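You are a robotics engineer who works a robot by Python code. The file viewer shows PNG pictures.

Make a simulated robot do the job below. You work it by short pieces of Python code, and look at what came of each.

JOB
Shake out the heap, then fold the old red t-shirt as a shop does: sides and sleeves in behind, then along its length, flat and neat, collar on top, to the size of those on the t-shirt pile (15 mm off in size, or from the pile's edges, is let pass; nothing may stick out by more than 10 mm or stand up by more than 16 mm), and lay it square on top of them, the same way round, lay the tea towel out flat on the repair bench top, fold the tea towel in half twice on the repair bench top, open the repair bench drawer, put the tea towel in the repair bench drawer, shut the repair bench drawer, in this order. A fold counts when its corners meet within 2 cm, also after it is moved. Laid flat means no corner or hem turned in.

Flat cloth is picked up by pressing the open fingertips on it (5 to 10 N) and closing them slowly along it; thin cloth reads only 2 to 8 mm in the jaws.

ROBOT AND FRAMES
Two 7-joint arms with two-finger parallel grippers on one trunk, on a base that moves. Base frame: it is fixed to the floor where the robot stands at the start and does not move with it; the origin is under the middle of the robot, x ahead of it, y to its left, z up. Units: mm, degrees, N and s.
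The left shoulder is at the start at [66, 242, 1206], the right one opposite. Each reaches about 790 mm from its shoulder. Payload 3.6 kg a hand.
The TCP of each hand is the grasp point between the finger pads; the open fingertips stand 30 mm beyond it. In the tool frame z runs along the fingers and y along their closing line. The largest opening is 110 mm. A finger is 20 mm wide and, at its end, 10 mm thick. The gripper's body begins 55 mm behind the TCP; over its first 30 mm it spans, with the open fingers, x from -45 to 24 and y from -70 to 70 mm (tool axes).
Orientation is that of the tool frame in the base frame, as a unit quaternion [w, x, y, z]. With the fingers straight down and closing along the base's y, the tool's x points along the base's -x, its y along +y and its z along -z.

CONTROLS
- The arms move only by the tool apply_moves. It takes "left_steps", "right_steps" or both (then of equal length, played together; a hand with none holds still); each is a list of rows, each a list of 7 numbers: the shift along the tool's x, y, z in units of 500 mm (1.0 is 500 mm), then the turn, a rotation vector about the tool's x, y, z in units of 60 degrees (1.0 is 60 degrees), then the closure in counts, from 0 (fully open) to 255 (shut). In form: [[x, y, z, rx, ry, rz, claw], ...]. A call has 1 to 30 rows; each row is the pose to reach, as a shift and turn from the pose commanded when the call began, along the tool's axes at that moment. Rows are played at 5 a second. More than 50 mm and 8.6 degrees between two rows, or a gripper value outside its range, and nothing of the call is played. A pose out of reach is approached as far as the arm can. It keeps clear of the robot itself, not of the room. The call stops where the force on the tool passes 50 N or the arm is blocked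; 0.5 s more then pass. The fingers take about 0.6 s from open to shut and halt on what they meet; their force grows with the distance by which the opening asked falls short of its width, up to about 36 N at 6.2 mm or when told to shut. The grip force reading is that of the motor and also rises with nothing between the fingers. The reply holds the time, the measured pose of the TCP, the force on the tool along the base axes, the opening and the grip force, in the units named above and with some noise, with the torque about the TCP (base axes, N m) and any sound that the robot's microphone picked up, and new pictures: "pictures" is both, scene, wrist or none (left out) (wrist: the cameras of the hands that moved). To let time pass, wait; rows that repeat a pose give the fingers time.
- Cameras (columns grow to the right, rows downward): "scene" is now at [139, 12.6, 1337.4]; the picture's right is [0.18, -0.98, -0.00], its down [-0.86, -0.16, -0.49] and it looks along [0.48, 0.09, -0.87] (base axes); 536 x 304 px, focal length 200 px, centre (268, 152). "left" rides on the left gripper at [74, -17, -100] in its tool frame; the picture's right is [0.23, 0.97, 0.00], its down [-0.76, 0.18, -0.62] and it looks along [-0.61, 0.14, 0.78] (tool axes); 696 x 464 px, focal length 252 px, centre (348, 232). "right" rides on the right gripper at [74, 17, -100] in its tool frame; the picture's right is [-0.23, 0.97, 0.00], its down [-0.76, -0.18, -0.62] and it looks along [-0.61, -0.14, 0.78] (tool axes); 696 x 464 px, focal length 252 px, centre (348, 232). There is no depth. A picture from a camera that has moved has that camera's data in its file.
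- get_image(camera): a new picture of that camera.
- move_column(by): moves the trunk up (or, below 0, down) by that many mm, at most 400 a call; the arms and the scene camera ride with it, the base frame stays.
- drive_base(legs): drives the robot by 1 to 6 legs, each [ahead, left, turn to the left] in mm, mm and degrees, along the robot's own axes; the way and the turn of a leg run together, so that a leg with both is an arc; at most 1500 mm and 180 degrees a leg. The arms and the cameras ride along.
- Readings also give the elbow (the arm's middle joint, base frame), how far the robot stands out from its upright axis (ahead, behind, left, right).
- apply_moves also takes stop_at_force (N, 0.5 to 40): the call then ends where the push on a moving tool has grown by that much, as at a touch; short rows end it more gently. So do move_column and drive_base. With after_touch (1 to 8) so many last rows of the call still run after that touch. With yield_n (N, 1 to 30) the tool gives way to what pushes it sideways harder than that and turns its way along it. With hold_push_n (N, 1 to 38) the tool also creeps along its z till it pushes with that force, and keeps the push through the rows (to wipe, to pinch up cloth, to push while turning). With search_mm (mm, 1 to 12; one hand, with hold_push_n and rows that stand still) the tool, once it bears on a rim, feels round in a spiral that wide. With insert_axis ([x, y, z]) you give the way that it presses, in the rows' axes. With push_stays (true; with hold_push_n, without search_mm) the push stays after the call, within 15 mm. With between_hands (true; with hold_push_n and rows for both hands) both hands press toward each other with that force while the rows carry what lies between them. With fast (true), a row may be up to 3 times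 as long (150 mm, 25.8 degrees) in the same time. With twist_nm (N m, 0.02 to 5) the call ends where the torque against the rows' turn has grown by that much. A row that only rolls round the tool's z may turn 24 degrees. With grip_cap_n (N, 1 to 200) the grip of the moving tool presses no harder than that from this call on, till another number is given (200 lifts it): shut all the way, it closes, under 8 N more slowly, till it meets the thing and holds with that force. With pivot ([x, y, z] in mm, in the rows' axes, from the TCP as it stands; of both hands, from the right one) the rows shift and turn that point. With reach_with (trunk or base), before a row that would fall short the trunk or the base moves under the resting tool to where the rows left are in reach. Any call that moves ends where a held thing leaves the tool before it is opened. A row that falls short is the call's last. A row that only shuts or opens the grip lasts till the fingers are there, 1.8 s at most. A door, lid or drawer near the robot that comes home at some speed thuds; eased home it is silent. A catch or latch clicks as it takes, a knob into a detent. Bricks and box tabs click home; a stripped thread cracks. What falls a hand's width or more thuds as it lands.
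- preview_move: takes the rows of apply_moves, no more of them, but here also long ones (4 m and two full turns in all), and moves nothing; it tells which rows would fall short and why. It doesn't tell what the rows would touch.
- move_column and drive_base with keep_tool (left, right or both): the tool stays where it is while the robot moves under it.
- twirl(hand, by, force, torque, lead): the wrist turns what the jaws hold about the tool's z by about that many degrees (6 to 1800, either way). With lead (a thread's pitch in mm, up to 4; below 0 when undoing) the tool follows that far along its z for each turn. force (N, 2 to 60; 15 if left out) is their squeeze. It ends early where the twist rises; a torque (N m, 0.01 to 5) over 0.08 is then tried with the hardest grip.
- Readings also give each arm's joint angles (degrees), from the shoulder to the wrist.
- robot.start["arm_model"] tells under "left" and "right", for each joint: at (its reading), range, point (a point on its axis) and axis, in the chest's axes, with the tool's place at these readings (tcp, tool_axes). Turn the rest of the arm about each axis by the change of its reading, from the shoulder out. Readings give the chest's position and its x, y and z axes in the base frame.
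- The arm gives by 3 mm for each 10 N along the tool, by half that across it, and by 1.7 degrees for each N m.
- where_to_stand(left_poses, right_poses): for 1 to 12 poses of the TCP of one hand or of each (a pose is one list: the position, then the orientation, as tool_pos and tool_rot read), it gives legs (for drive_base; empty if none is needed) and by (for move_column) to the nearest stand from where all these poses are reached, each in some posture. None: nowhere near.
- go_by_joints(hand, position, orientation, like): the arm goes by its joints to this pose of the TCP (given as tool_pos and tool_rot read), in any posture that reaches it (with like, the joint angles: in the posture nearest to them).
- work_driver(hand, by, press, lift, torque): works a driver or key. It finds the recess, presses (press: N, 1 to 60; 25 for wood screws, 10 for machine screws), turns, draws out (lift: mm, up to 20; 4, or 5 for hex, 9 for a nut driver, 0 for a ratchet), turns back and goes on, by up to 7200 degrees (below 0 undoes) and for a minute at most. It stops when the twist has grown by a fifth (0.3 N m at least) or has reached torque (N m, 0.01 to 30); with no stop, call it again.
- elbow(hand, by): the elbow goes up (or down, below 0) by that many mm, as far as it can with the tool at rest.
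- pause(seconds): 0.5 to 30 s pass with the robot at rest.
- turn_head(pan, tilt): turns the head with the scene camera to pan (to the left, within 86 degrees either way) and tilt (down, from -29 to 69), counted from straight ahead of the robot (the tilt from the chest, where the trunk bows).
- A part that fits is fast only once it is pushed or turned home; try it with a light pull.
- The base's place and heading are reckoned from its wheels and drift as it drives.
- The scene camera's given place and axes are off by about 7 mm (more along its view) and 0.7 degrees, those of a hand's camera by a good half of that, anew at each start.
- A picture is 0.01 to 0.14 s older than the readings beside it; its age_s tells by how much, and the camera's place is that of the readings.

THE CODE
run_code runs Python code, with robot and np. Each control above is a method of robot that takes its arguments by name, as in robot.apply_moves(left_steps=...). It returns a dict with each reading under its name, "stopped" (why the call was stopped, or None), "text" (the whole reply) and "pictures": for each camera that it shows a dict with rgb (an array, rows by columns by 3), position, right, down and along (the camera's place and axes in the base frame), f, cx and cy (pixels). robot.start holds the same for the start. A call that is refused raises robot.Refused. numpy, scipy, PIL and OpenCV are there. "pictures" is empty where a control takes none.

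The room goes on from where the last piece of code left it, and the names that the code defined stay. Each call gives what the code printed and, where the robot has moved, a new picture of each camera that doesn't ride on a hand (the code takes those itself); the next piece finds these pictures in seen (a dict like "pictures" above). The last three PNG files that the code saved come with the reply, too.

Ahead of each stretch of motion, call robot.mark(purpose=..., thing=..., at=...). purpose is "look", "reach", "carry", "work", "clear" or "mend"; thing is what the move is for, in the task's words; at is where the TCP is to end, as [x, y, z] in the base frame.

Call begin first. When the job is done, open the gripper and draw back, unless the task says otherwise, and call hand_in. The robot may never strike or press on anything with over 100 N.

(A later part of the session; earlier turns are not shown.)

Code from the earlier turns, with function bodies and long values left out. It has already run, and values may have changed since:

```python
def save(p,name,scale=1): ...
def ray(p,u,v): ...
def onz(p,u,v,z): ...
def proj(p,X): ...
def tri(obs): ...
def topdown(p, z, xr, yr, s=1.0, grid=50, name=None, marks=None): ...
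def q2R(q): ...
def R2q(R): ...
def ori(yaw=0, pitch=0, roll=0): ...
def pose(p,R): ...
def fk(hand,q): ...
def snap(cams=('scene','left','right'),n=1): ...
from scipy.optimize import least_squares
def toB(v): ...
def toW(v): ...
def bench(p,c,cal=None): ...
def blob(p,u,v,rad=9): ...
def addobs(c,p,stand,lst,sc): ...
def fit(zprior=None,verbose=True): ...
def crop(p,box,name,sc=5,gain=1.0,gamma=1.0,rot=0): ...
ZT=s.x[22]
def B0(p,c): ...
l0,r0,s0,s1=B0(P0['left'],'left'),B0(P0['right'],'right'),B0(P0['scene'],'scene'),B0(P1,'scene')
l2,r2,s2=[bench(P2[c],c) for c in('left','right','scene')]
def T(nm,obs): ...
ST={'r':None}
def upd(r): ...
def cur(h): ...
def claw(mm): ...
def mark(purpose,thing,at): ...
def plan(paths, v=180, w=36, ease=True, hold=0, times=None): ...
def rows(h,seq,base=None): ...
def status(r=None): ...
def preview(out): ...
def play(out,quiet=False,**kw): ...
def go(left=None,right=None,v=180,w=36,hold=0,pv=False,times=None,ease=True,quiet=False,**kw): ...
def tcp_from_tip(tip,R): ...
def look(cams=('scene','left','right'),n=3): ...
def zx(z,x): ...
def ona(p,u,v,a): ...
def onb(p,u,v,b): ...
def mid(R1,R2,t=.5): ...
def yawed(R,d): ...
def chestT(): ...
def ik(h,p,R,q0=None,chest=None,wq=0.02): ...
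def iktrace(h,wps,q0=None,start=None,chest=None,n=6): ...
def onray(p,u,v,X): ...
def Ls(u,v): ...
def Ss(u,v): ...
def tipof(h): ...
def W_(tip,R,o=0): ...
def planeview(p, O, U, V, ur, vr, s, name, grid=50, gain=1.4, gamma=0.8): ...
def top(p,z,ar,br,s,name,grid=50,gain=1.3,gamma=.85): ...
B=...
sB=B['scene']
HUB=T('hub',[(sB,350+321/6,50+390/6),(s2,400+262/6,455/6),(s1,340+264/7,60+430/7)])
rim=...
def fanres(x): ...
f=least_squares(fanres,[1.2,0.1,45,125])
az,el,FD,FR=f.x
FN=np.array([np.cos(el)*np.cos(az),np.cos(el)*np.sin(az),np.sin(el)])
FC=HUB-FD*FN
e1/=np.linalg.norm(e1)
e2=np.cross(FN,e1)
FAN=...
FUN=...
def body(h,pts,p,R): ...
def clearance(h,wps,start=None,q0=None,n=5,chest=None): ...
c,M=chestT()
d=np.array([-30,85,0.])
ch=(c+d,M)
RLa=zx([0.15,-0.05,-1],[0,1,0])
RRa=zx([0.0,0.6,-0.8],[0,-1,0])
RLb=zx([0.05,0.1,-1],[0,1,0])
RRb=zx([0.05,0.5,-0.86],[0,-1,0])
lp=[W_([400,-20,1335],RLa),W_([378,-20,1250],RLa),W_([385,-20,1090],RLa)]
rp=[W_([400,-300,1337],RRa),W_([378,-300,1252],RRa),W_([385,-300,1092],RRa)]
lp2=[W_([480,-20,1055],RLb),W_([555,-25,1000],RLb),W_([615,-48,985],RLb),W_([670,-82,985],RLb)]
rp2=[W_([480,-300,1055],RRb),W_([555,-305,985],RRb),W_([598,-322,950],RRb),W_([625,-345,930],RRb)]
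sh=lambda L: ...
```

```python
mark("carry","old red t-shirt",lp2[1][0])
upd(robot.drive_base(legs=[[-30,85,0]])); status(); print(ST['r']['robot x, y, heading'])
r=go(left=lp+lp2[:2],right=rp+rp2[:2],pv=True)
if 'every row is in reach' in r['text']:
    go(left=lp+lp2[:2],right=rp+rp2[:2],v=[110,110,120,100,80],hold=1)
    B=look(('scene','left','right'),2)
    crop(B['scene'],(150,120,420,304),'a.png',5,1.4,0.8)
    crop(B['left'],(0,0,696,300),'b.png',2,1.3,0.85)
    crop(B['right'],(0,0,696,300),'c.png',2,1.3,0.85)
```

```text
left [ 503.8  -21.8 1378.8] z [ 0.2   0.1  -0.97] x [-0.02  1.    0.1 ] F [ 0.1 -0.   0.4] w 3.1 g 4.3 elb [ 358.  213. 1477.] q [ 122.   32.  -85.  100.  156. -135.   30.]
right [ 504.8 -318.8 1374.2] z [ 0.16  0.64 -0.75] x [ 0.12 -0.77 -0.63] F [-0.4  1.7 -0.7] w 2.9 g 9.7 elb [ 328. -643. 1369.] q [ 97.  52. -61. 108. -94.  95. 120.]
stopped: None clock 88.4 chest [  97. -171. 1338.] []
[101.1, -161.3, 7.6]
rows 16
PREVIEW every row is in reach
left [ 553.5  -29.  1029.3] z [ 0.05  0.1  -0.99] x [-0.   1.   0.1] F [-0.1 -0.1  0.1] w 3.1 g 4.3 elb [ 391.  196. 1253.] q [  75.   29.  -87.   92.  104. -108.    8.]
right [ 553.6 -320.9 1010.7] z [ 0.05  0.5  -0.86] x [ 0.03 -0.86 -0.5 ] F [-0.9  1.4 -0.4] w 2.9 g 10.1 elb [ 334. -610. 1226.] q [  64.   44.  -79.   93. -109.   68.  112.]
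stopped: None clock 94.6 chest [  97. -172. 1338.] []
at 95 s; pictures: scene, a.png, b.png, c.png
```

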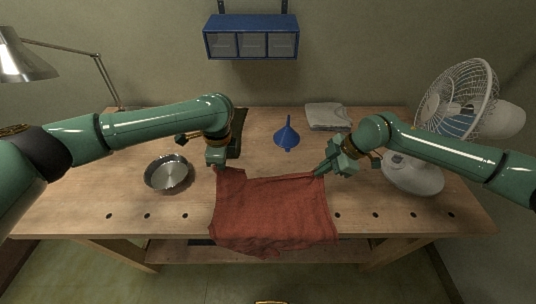

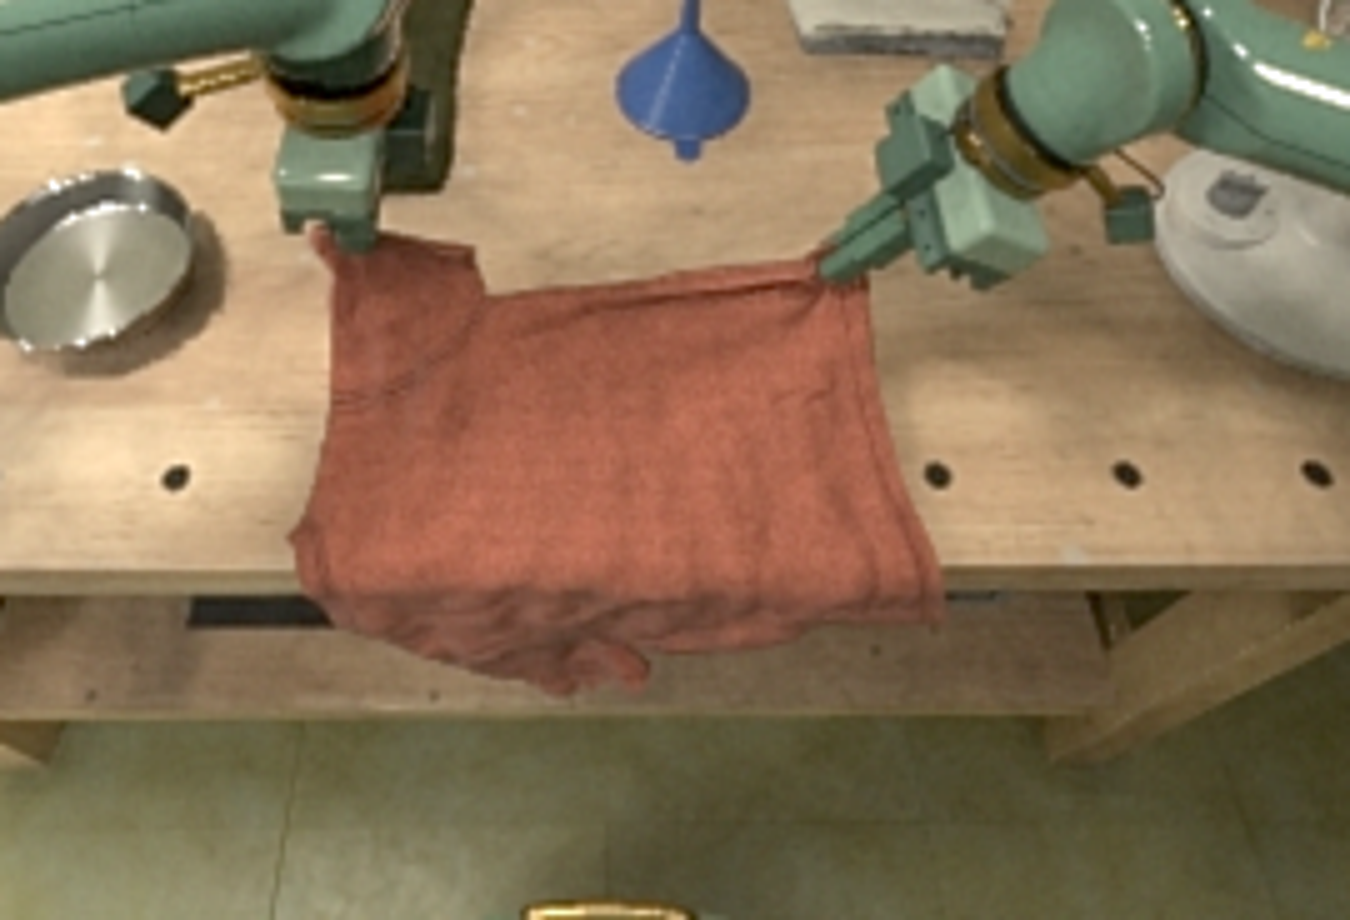

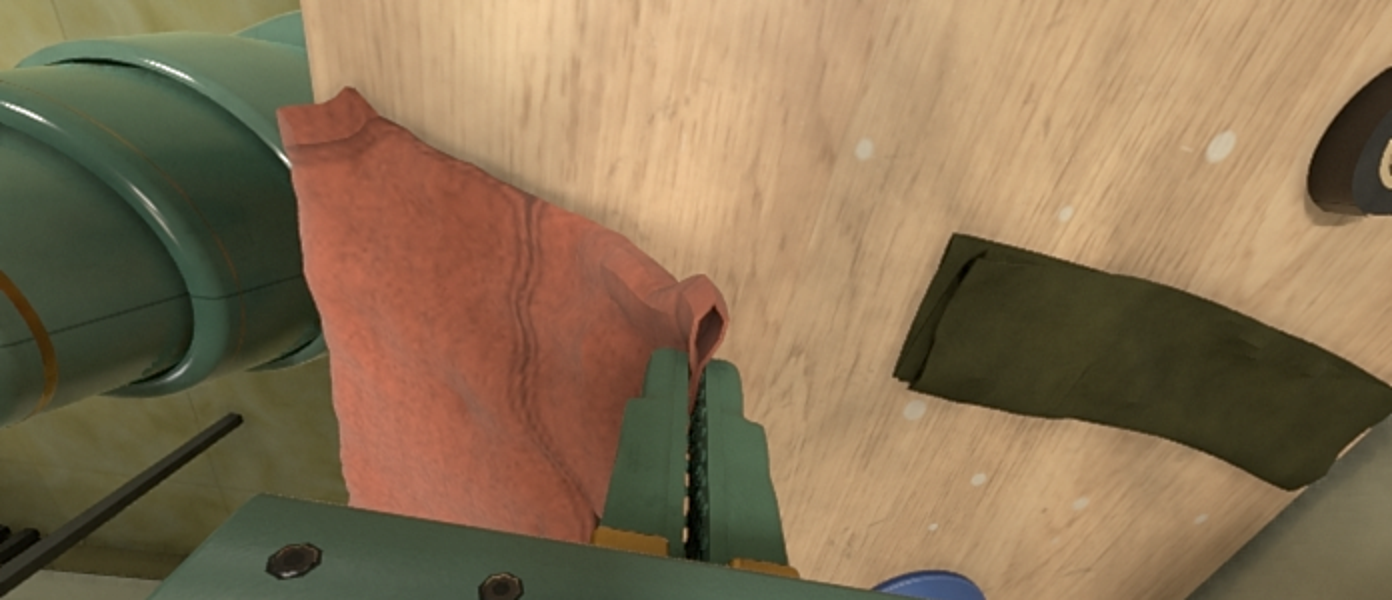

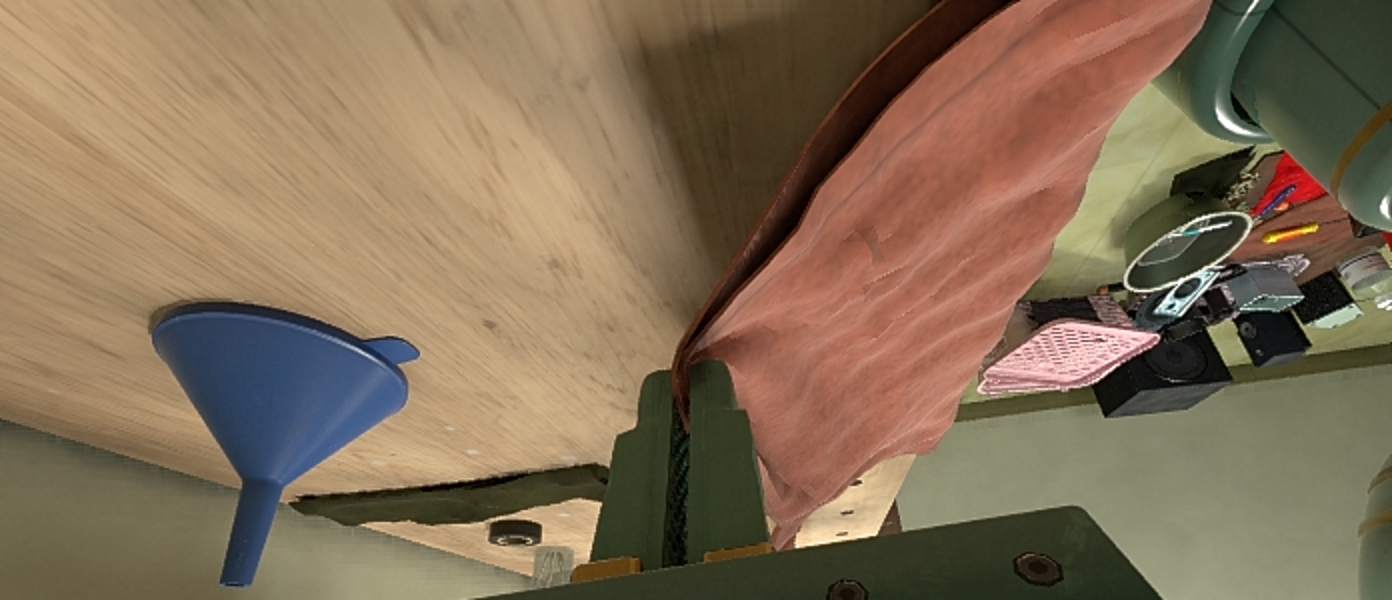

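```python
RLc=zx([0.25,0.1,-1],[0,1,0]); RRc=zx([0.1,0.48,-0.87],[0,-1,0])
lp3=[W_([628,-50,965],RLb),W_([696,-86,945],RLc)]
rp3=[W_([600,-324,945],RRb),W_([632,-349,915],RRc)]
clearance('left',lp3);clearance('right',rp3)
r=go(left=lp3,right=rp3,pv=True)
if 'every row is in reach' in r['text']:
    mark("carry","old red t-shirt",lp3[1][0])
    go(left=lp3,right=rp3,v=70,hold=1)
    B=look(('scene','left','right'),4)
    top(B['scene'],ZT+4,(300,780),(-520,160),2.0,'a.png')
    crop(B['left'],(0,0,696,300),'b.png',2,1.3,0.85)
    crop(B['right'],(0,0,696,300),'c.png',2,1.3,0.85)
```

```text
left [627. -53. 995.] q [  73.   15.  -84.   63.   98. -101.   -9.] err 0.0 elb [ 408.  122. 1235.] fan/funnel/table [474. 170. 151.]
left [689. -89. 974.] q [ 72.   1. -86.  40.  84. -83. -22.] err 0.0 elb [ 410.   49. 1230.] fan/funnel/table [440. 114. 116.]
right [ 598. -339.  971.] q [  63.   37.  -78.   74. -104.   68.   97.] err 0.0 elb [ 350. -580. 1210.] fan/funnel/table [ 63. 142. 106.]
right [ 629. -363.  941.] q [  61.   33.  -78.   61. -102.   66.   87.] err 0.0 elb [ 357. -560. 1200.] fan/funnel/table [ 53. 128.  78.]
rows 5
PREVIEW every row is in reach
left [688.8 -88.4 974.3] z [ 0.24  0.1  -0.97] x [-0.02  1.    0.1 ] F [-0.3 -0.1  0.2] w 3.1 g 4.6 elb [ 410.   50. 1229.] q [ 72.   2. -84.  40.  82. -84. -22.]
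right [ 628.7 -362.9  940.5] z [ 0.1   0.48 -0.87] x [ 0.05 -0.88 -0.48] F [-0.8  1.2 -0.4] w 2.9 g 9.8 elb [ 357. -560. 1200.] q [  61.   33.  -78.   61. -102.   66.   87.]
stopped: None clock 97.9 chest [  98. -172. 1338.] []
at 98 s; pictures: scene, a.png, b.png, c.png
```

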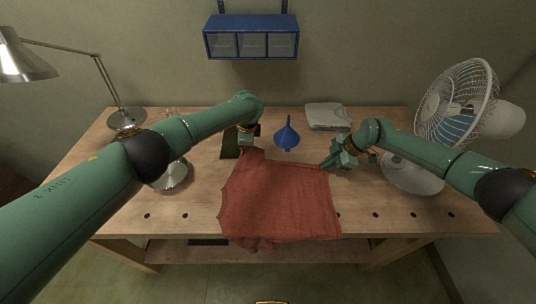

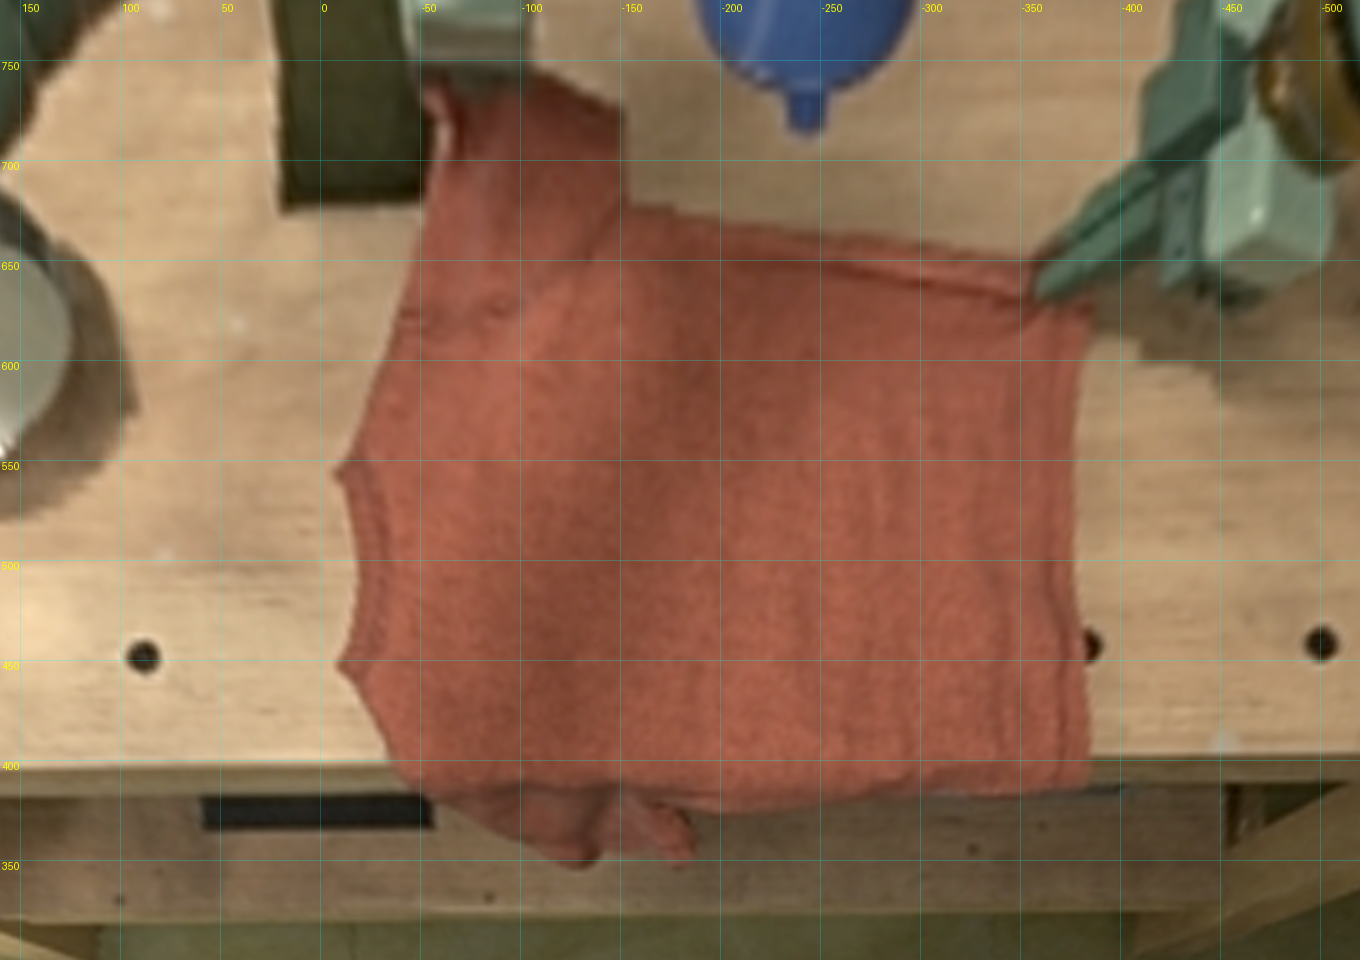

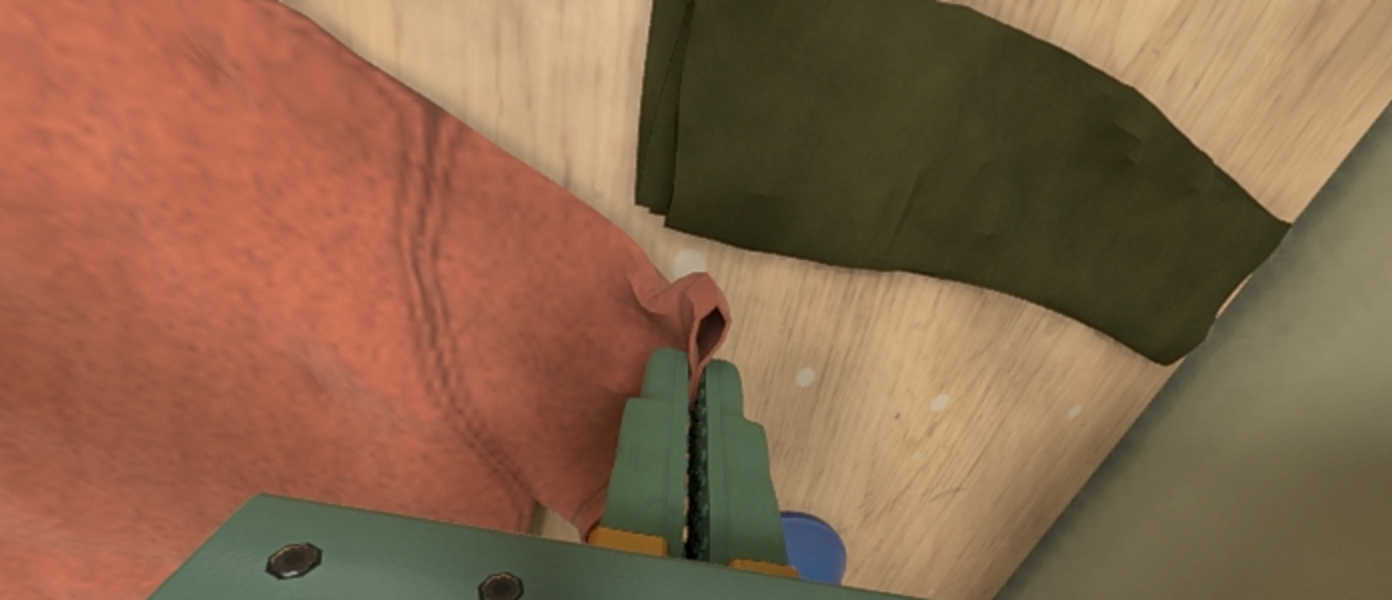

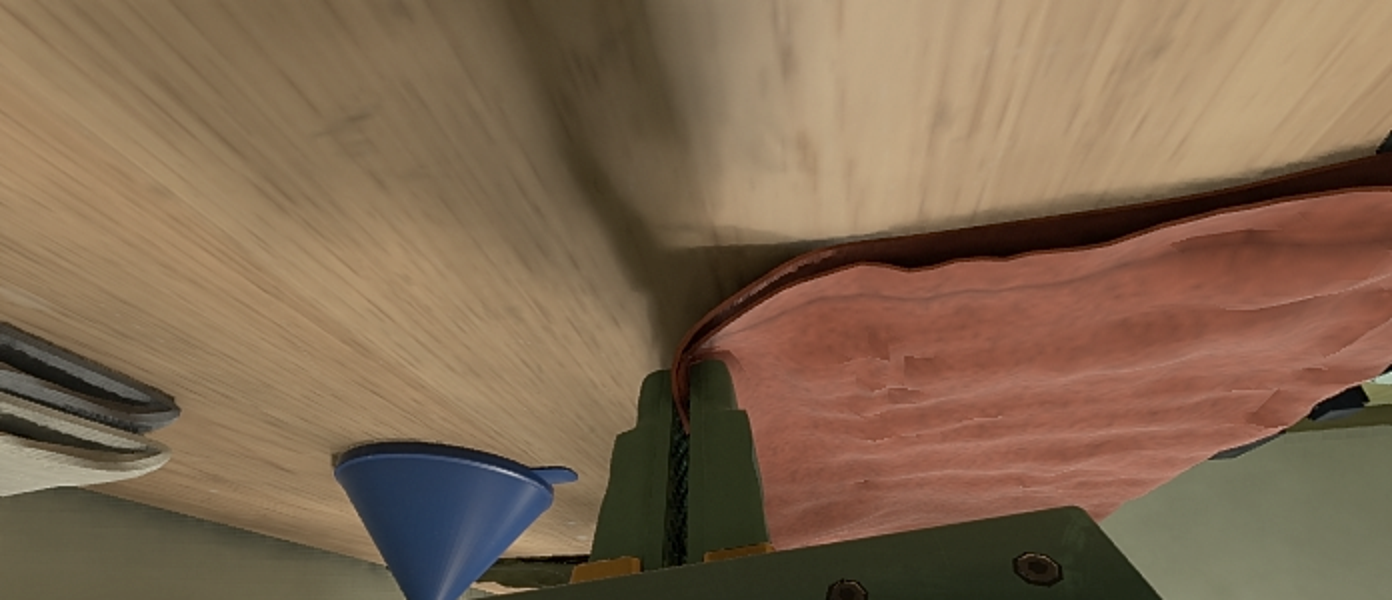

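```python
ALL={'lay':B}
sc,lf,rt=B['scene'],B['left'],B['right']
def sp(a,b,z=None): 
    u,v=proj(sc,[a,b,ZT+4 if z is None else z]); return (sc,u,v)
T('armpit',[sp(677,-153),(lf,535/2,500/2)])
T('shoulder',[sp(621,-40),(lf,438/2,106/2)])
T('towel corner',[sp(679,-53,ZT+4),(lf,636/2,204/2)])
T('funnel tab',[sp(713,-243),(rt,576/2,478/2)])
print('tips',tipof('left'),tipof('right'))
for u,v in [(850,243),(1000,222),(1200,190),(1390,155)]: print(onz(rt,u/2,v/2,ZT+1).round())
top(sc,ZT+32,(780,1040),(-580,-300),4,'a.png',20)
top(s2,ZT+32,(780,1040),(-580,-300),4,'b.png',20)
crop(rt,(0,150,110,260),'c.png',8,1.4,0.8,180)
```

```text
armpit [ 656.3 -153.4  916.2] [0.4, 0.4]
shoulder [622.8 -37.5 887.5] [1.8, 1.8]
towel corner [682.6 -50.3 885.1] [1.7, 1.7]
funnel tab [ 718.9 -243.8  890.1] [4.0, 4.0]
tips [696.01446898 -85.41780303 945.33922506] [ 631.62350839 -348.39976819  914.38092578]
[ 588. -375.  888.]
[ 553. -374.  888.]
[ 511. -374.  888.]
[ 477. -375.  888.]
at 98 s; pictures: a.png, b.png, c.png
```

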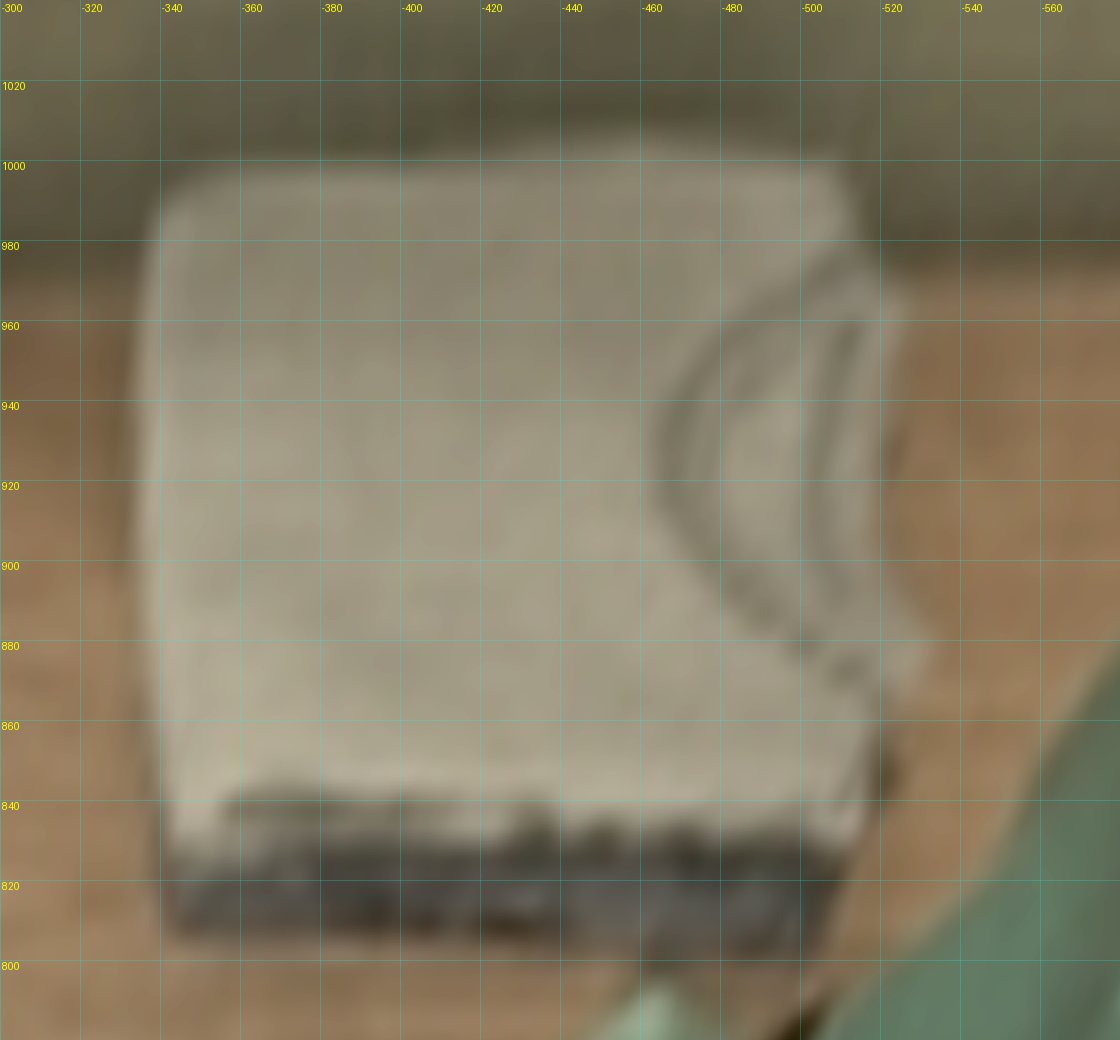

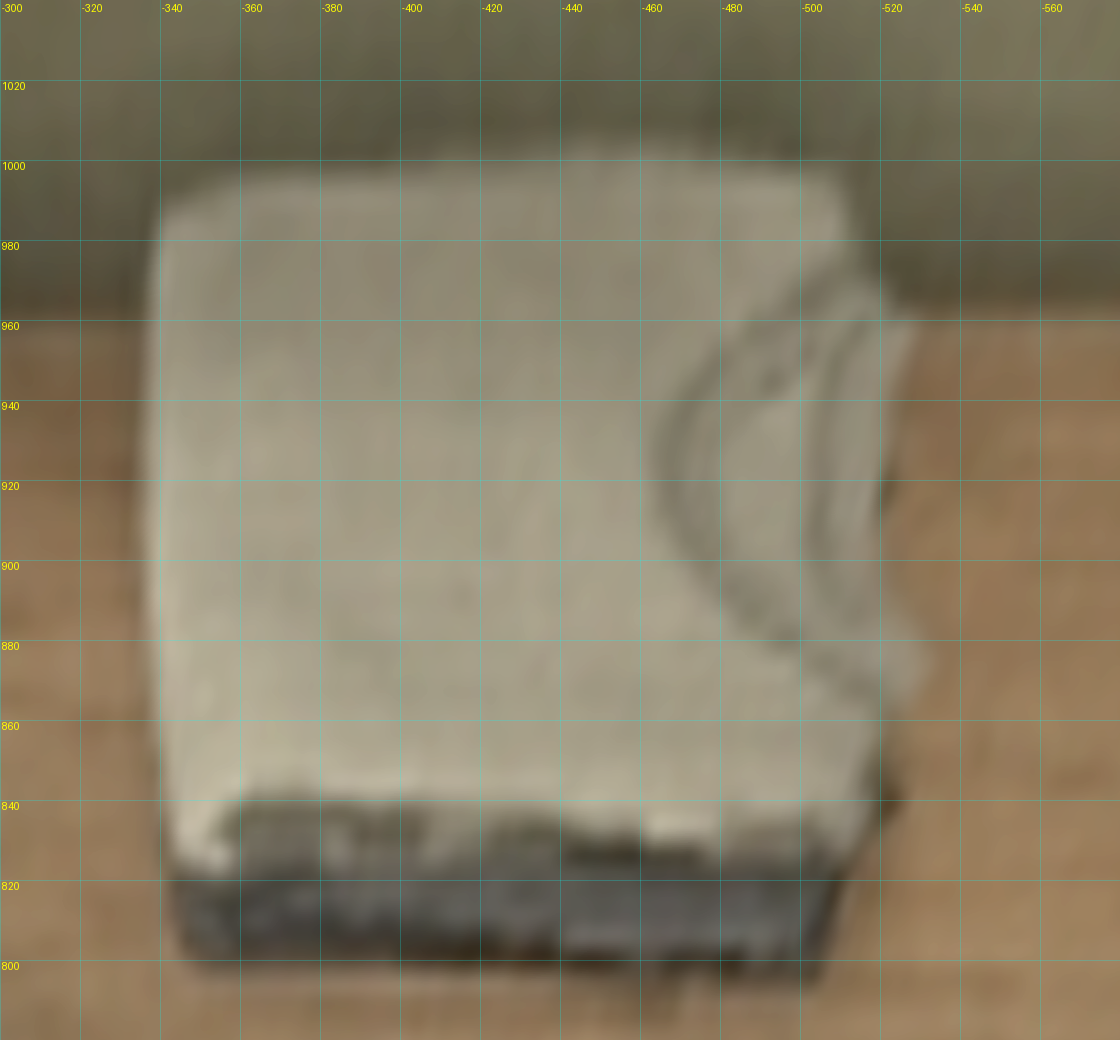

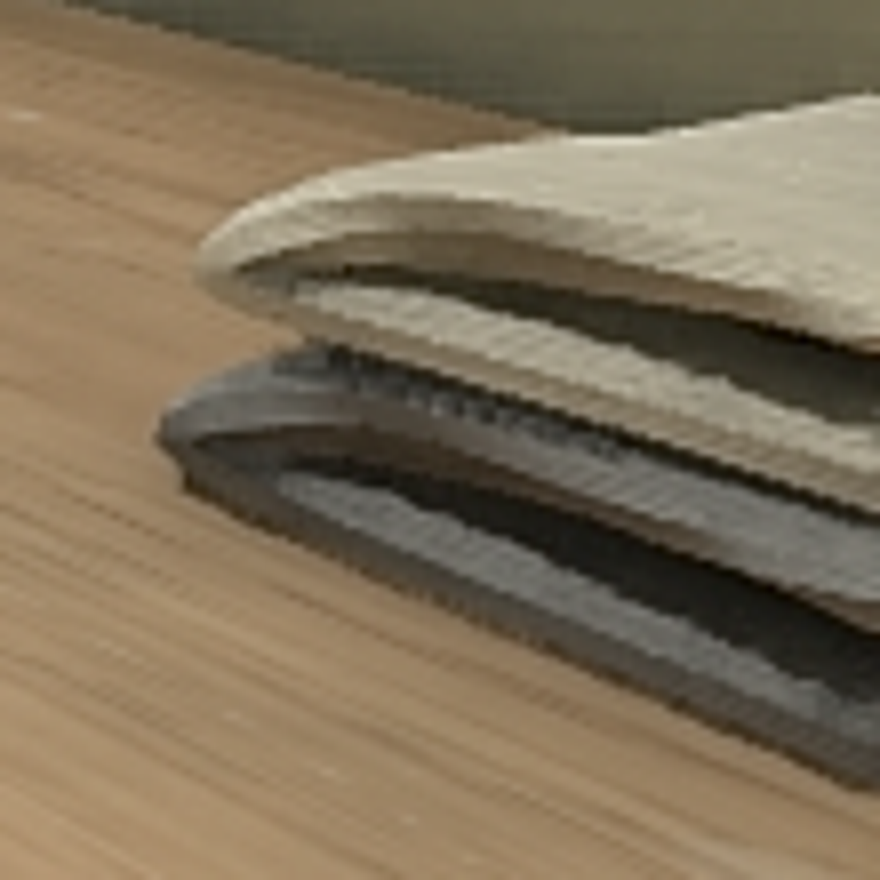

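```python
RLd=zx([0.38,0.08,-0.92],[0,1,0])
lp=[W_([717,-99,938],RLd)]
r=go(left=lp,pv=True,v=40)
if 'every row is in reach' in r['text']:
    mark("carry","old red t-shirt",lp[0][0])
    go(left=lp,v=35,hold=1)
    B=look(('scene','left','right'),4); ALL['lay2']=B
    top(B['scene'],ZT+4,(300,780),(-520,160),2.0,'a.png')
    crop(B['left'],(0,0,696,300),'b.png',2,1.3,0.85)
```

```text
rows 3
PREVIEW every row is in reach
left [ 705.2 -101.8  965.9] z [ 0.38  0.08 -0.92] x [-0.03  1.    0.07] F [-0.2  0.4  0.1] w 3.1 g 4.7 elb [ 406.   45. 1222.] q [ 70.   1. -86.  41.  73. -74. -20.]
right [ 629.3 -364.1  940.8] z [ 0.1   0.48 -0.87] x [ 0.05 -0.88 -0.48] F [-0.5  0.9 -0.3] w 2.9 g 10.0 elb [ 357. -560. 1200.] q [  62.   33.  -78.   61. -102.   66.   87.]
stopped: None clock 99.3 chest [  98. -172. 1338.] []
at 100 s; pictures: scene, a.png, b.png
```

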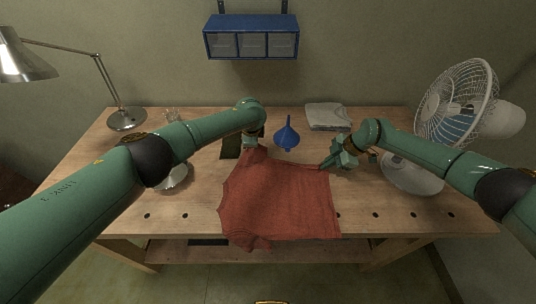

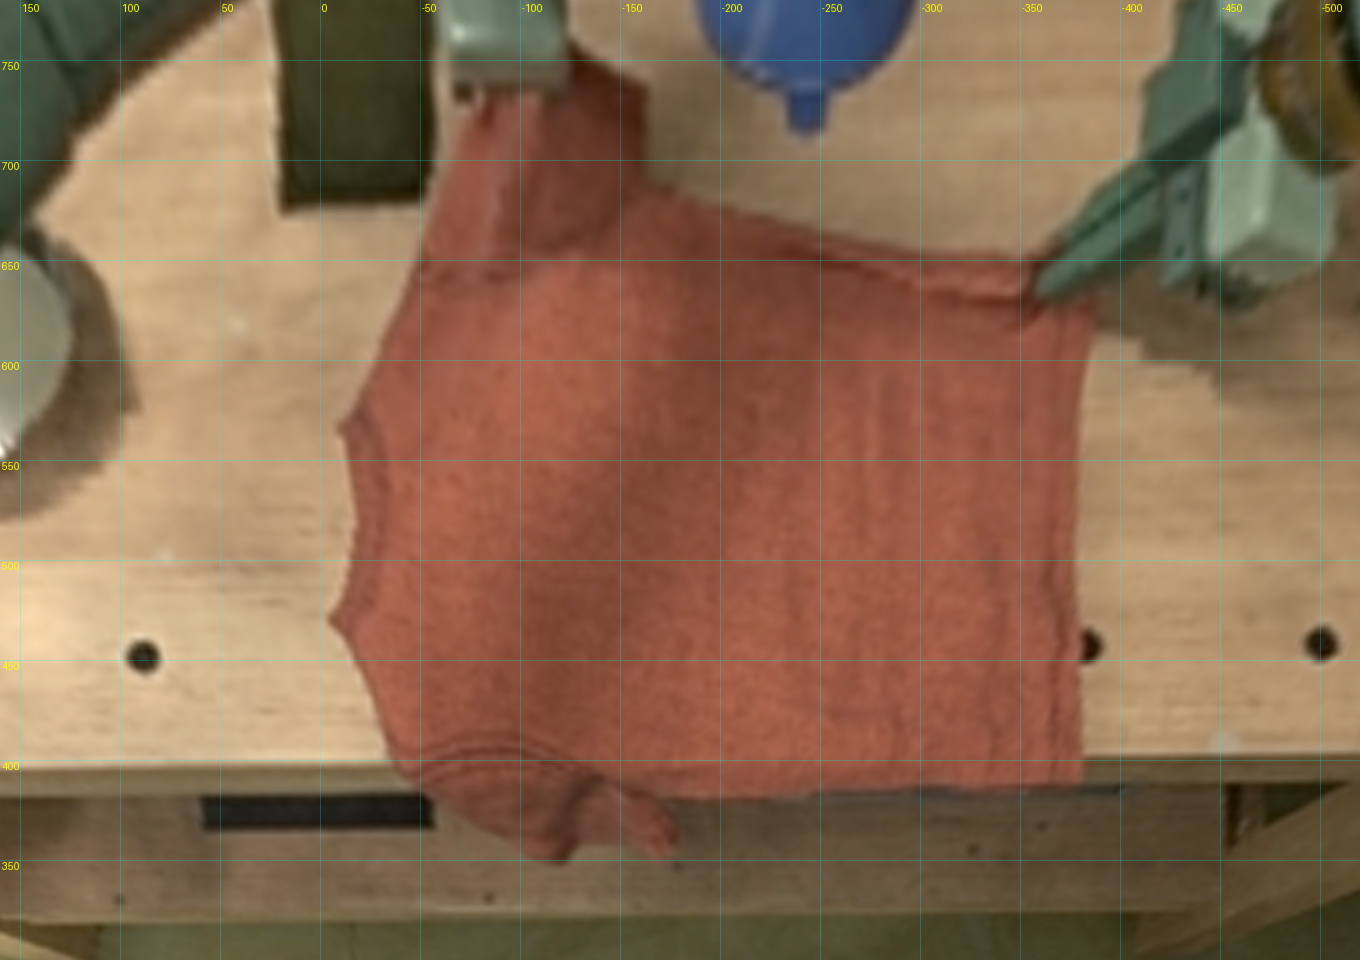

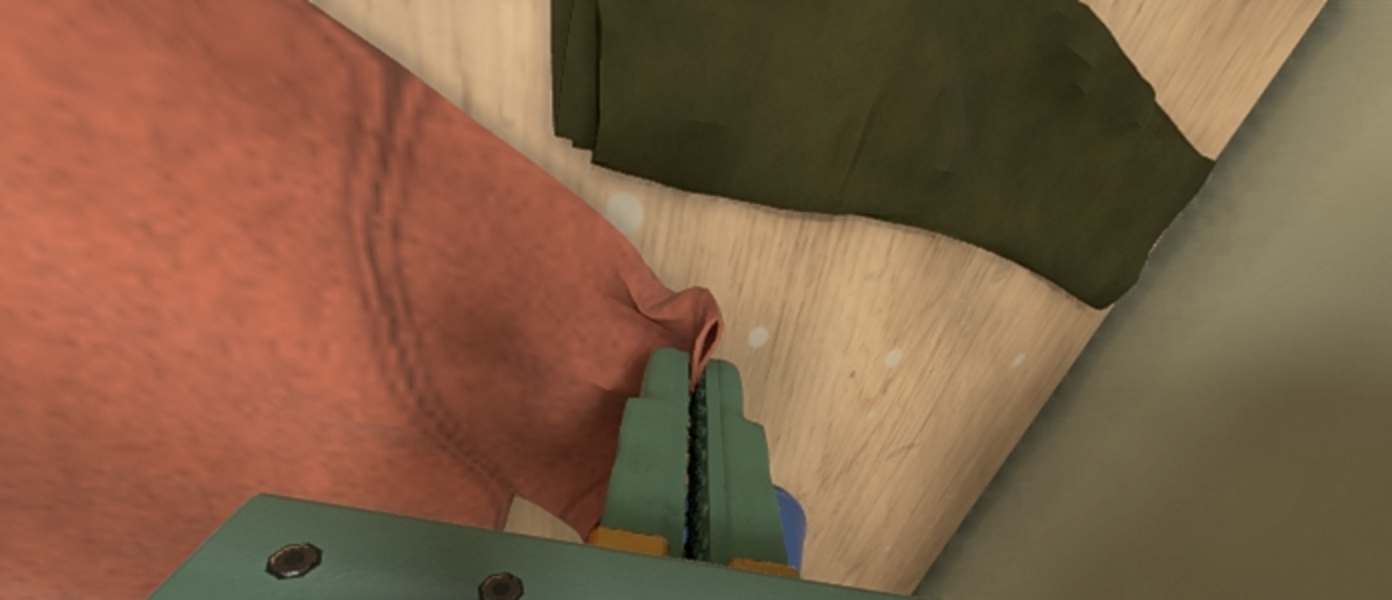

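```python
RLe=zx([0.5,0.0,-0.87],[0,1,0]); RRe=zx([0.42,0.27,-0.87],[0,-1,0])
R0=cur('right')[1]
lp=[W_([682,-98,975],RLd),W_([605,-97,992],mid(RLd,RLe)),W_([535,-97,960],RLe),W_([490,-97,914],RLe)]
rp=[W_([622,-349,924],mid(R0,RRe,.25)),W_([602,-349,928],mid(R0,RRe,.6)),W_([586,-349,920],mid(R0,RRe,.9)),W_([575,-349,908],RRe)]
clearance('left',lp);clearance('right',rp)
r=go(left=lp,right=rp,pv=True)
if 'every row is in reach' in r['text']:
    mark("work","old red t-shirt",lp[-1][0])
    go(left=lp,right=rp,v=85,hold=1)
    B=look(('scene','left','right'),4); ALL['f1']=B
    top(B['scene'],ZT+8,(330,700),(-470,80),2.4,'a.png')
    crop(B['left'],(0,0,696,300),'b.png',2,1.3,0.85)
    crop(B['right'],(0,0,696,300),'c.png',2,1.3,0.85)
```

```text
left [ 671. -100. 1003.] q [ 73.  10. -87.  64.  76. -86.  -5.] err 0.0 elb [ 410.   98. 1232.] fan/funnel/table [428. 107. 104.]
left [ 592.  -98. 1019.] q [ 72.  22. -90.  93.  72. -95.  16.] err 0.0 elb [ 397.  159. 1230.] fan/funnel/table [430. 146. 136.]
left [520. -97. 986.] q [ 65.  27. -94. 109.  61. -97.  29.] err 0.0 elb [ 375.  184. 1201.] fan/funnel/table [441. 207. 108.]
left [475. -97. 940.] q [ 59.  27. -99. 111.  52. -98.  35.] err 0.0 elb [ 356.  184. 1171.] fan/funnel/table [452. 238.  62.]
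right [ 617. -362.  951.] q [  61.   38.  -79.   74. -110.   61.   99.] err 0.0 elb [ 344. -584. 1205.] fan/funnel/table [ 53. 130.  80.]
right [ 593. -360.  955.] q [  60.   43.  -81.   88. -126.   56.  117.] err 0.0 elb [ 326. -607. 1207.] fan/funnel/table [ 60. 139.  84.]
right [ 574. -358.  946.] q [  56.   45.  -82.   96. -142.   55.  129.] err 0.0 elb [ 313. -615. 1200.] fan/funnel/table [ 79. 153.  70.]
right [ 562. -357.  934.] q [  54.   46.  -82.   98. -149.   55.  134.] err 0.0 elb [ 305. -617. 1192.] fan/funnel/table [ 99. 162.  56.]
rows 8
PREVIEW every row is in reach
left [475.1 -97.2 939.5] z [ 0.5   0.   -0.87] x [-0.  1.  0.] F [-0.1  0.2  0.3] w 3.1 g 4.8 elb [ 358.  182. 1173.] q [ 59.  26. -99. 110.  52. -98.  35.]
right [ 561.7 -357.1  933.9] z [ 0.42  0.27 -0.87] x [ 0.12 -0.96 -0.24] F [0.7 0.7 0.2] w 2.9 g 9.4 elb [ 307. -618. 1196.] q [  55.   46.  -84.   99. -150.   54.  136.]
stopped: None clock 103.7 chest [  97. -172. 1339.] []
at 104 s; pictures: scene, a.png, b.png, c.png
```

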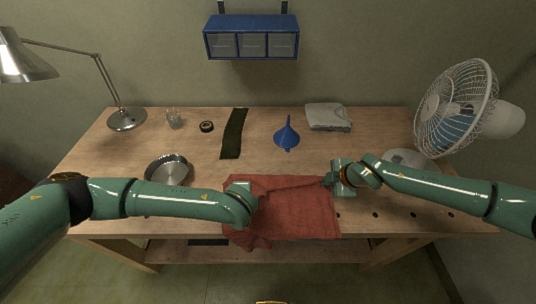

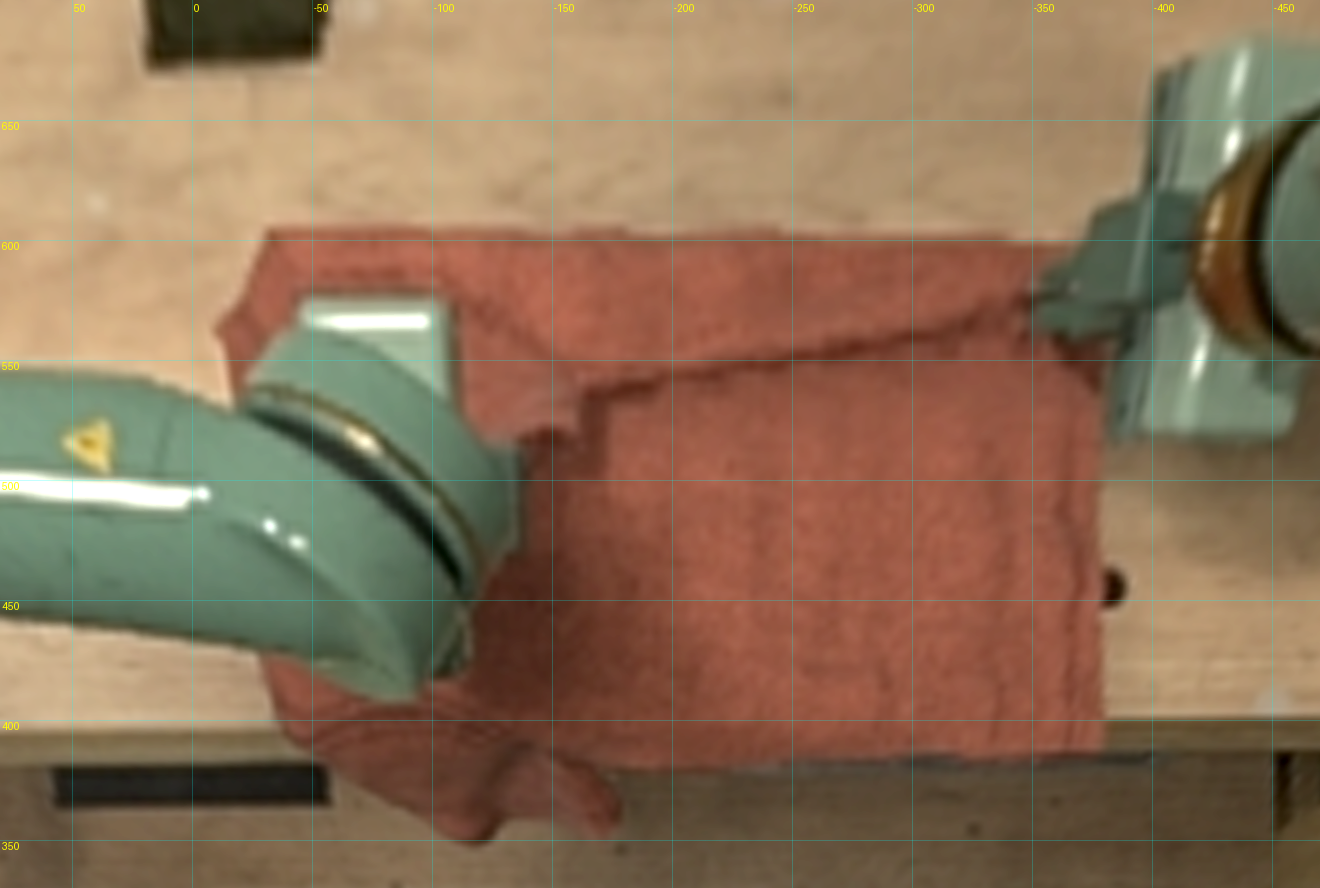

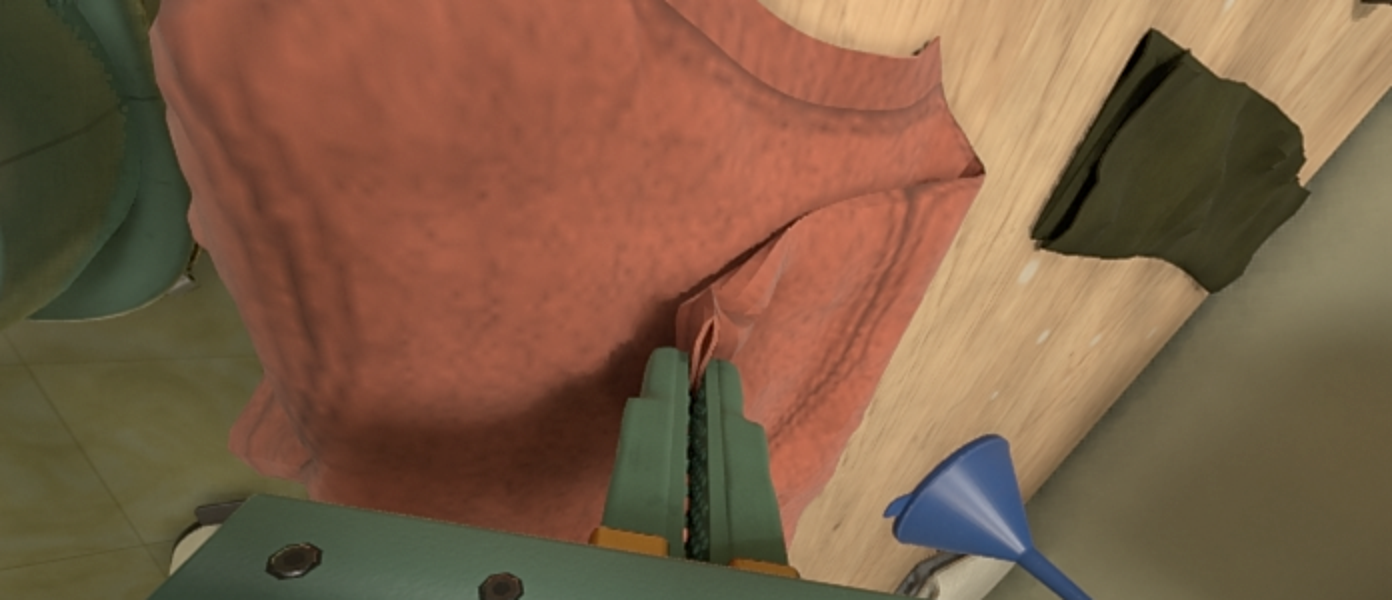

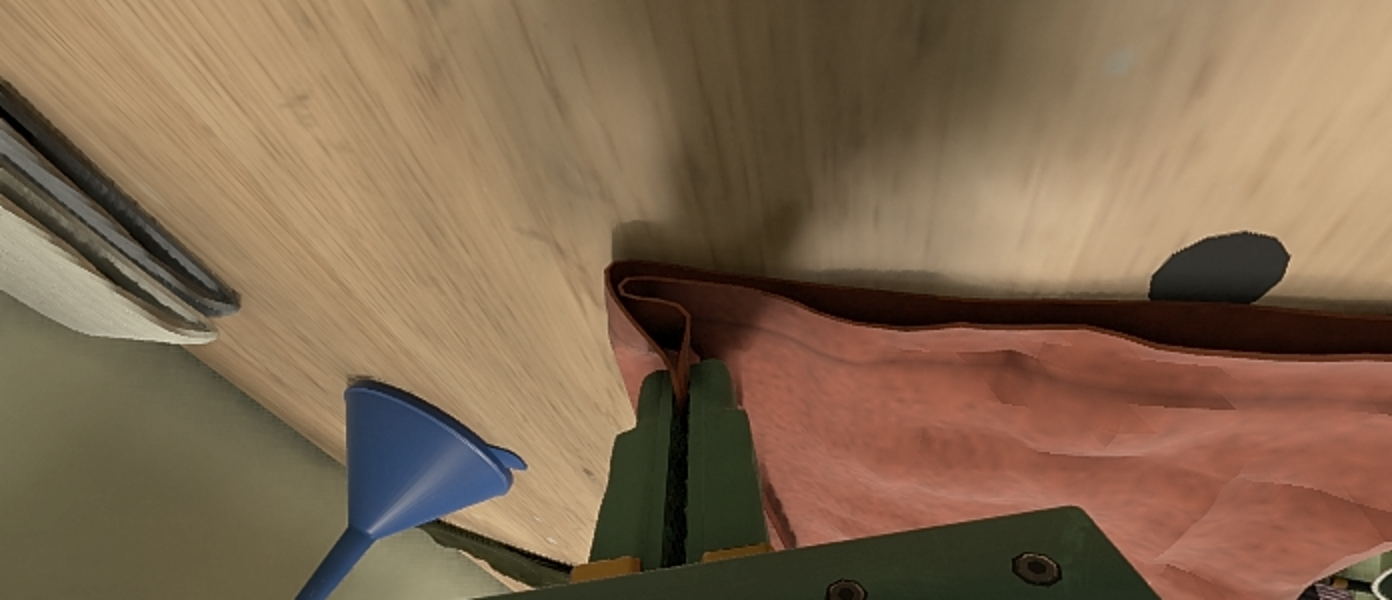

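```python
RLf=zx([0.55,-0.2,-0.8],[0.2,1,0]); RRf=zx([0.6,0.1,-0.8],[0,-1,0])
zl=RLe.apply([0,0,1]); zr=RRe.apply([0,0,1])
tl=np.array([486,-97,906.]); tr=np.array([573,-349,903.])
lp=[W_(tl,RLe,0),W_(tl,RLe,16),W_(tl-zl*28+[-4,0,0],RLe,22),W_([390,-60,990],RLf,40)]
rp=[W_(tr,RRe,0),W_(tr,RRe,16),W_(tr-zr*28+[-6,-4,0],RRe,22),W_([440,-375,980],RRf,36)]
clearance('left',lp);clearance('right',rp)
r=go(left=lp,right=rp,pv=True)
```

```text
left [471. -97. 932.] q [  58.   26. -100.  110.   51.  -97.   35.] err 0.0 elb [ 355.  182. 1170.] fan/funnel/table [458. 260.  54.]
left [471. -97. 932.] q [  58.   26. -100.  110.   51.  -97.   35.] err 0.0 elb [ 355.  182. 1170.] fan/funnel/table [460. 262.  54.]
left [453. -97. 956.] q [  59.   27.  -99.  117.   55. -104.   40.] err 0.0 elb [ 356.  188. 1174.] fan/funnel/table [460. 265.  59.]
left [ 373.  -54. 1014.] q [  60.   44. -106.  144.   40. -102.   35.] err 0.0 elb [ 315.  268. 1199.] fan/funnel/table [471. 300. 115.]
right [ 560. -357.  929.] q [  55.   46.  -85.   98. -149.   53.  136.] err 0.0 elb [ 307. -617. 1194.] fan/funnel/table [108. 167.  51.]
right [ 560. -357.  929.] q [  55.   46.  -85.   98. -149.   53.  136.] err 0.0 elb [ 307. -617. 1194.] fan/funnel/table [108. 168.  51.]
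right [ 543. -369.  953.] q [  56.   51.  -84.  105. -150.   56.  137.] err 0.0 elb [ 295. -637. 1209.] fan/funnel/table [109. 173.  56.]
right [ 422. -378. 1004.] q [  93.   56. -127.  135. -164.   66.  167.] err 41.9 elb [ 309. -660. 1321.] fan/funnel/table [129. 215.  83.]
rows 7
PREVIEW right hand would fall short: row 5, 6, 7 (row 5: joint 5 at its end (1 is at the shoulder); short by 23.0 mm and 3.0 degrees; another posture of the arm reaches the last pose; with reach_with the robot looks for a place from which the rows are in reach)
at 104 s; pictures: scene
```

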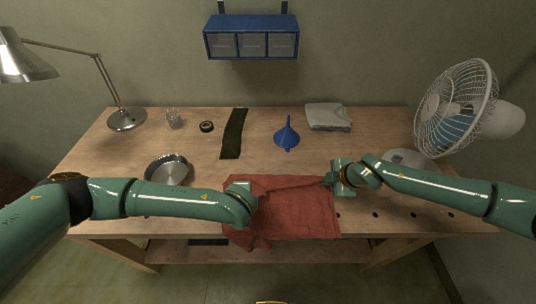

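```python
lp=[W_(tl,RLe,0),W_(tl,RLe,16),W_(tl-zl*28+[-4,0,0],RLe,22),W_([468,-70,975],RLf,40)]
rp=[W_(tr,RRe,0),W_(tr,RRe,16),W_(tr-zr*28+[-4,-4,0],RRe,22),W_([545,-378,960],RRe,36)]
r=go(left=lp,right=rp,pv=True)
if 'every row is in reach' in r['text']:
    mark("clear","old red t-shirt",lp[-1][0])
    go(left=lp,right=rp,times=[0.4,0.6,0.6,0.8],ease=False)
    mark("reach","old red t-shirt",lp[-1][0]-[130,0,0])
    upd(robot.drive_base(legs=[[-130,0,0]])); status()
    B=look(('scene','left','right'),4); ALL['f1b']=B
    top(B['scene'],ZT+6,(280,700),(-470,80),2.4,'a.png')
    crop(B['left'],(0,0,696,300),'b.png',2,1.3,0.85)
    crop(B['right'],(0,0,696,300),'c.png',2,1.3,0.85)
```

```text
rows 6
PREVIEW every row is in reach
left [451.6 -63.6 999.1] z [ 0.55 -0.21 -0.81] x [ 0.25  0.97 -0.07] F [-0.3  0.4  0.2] w 40.0 g 0.0 elb [ 333.  259. 1211.] q [  64.   42. -101.  130.   43.  -86.   22.]
right [ 532.6 -385.5  986.4] z [ 0.41  0.26 -0.87] x [ 0.12 -0.96 -0.23] F [0.2 0.6 0.1] w 35.8 g 0.1 elb [ 284. -656. 1231.] q [  59.   56.  -84.  112. -147.   59.  135.]
stopped: None clock 106.7 chest [  97. -172. 1338.] []
left [ 321.4  -63.9 1000.2] z [ 0.56 -0.2  -0.81] x [ 0.25  0.97 -0.07] F [0.  0.1 0.2] w 40.0 g 0.1 elb [ 204.  259. 1212.] q [  64.   42. -101.  130.   43.  -86.   22.]
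right [ 402.9 -385.4  986.8] z [ 0.41  0.26 -0.87] x [ 0.12 -0.96 -0.23] F [0.2 0.7 0.4] w 35.8 g 0.1 elb [ 155. -657. 1231.] q [  59.   56.  -84.  112. -147.   59.  135.]
stopped: None clock 108.3 chest [ -33. -172. 1338.] []
at 108 s; pictures: scene, a.png, b.png, c.png
```

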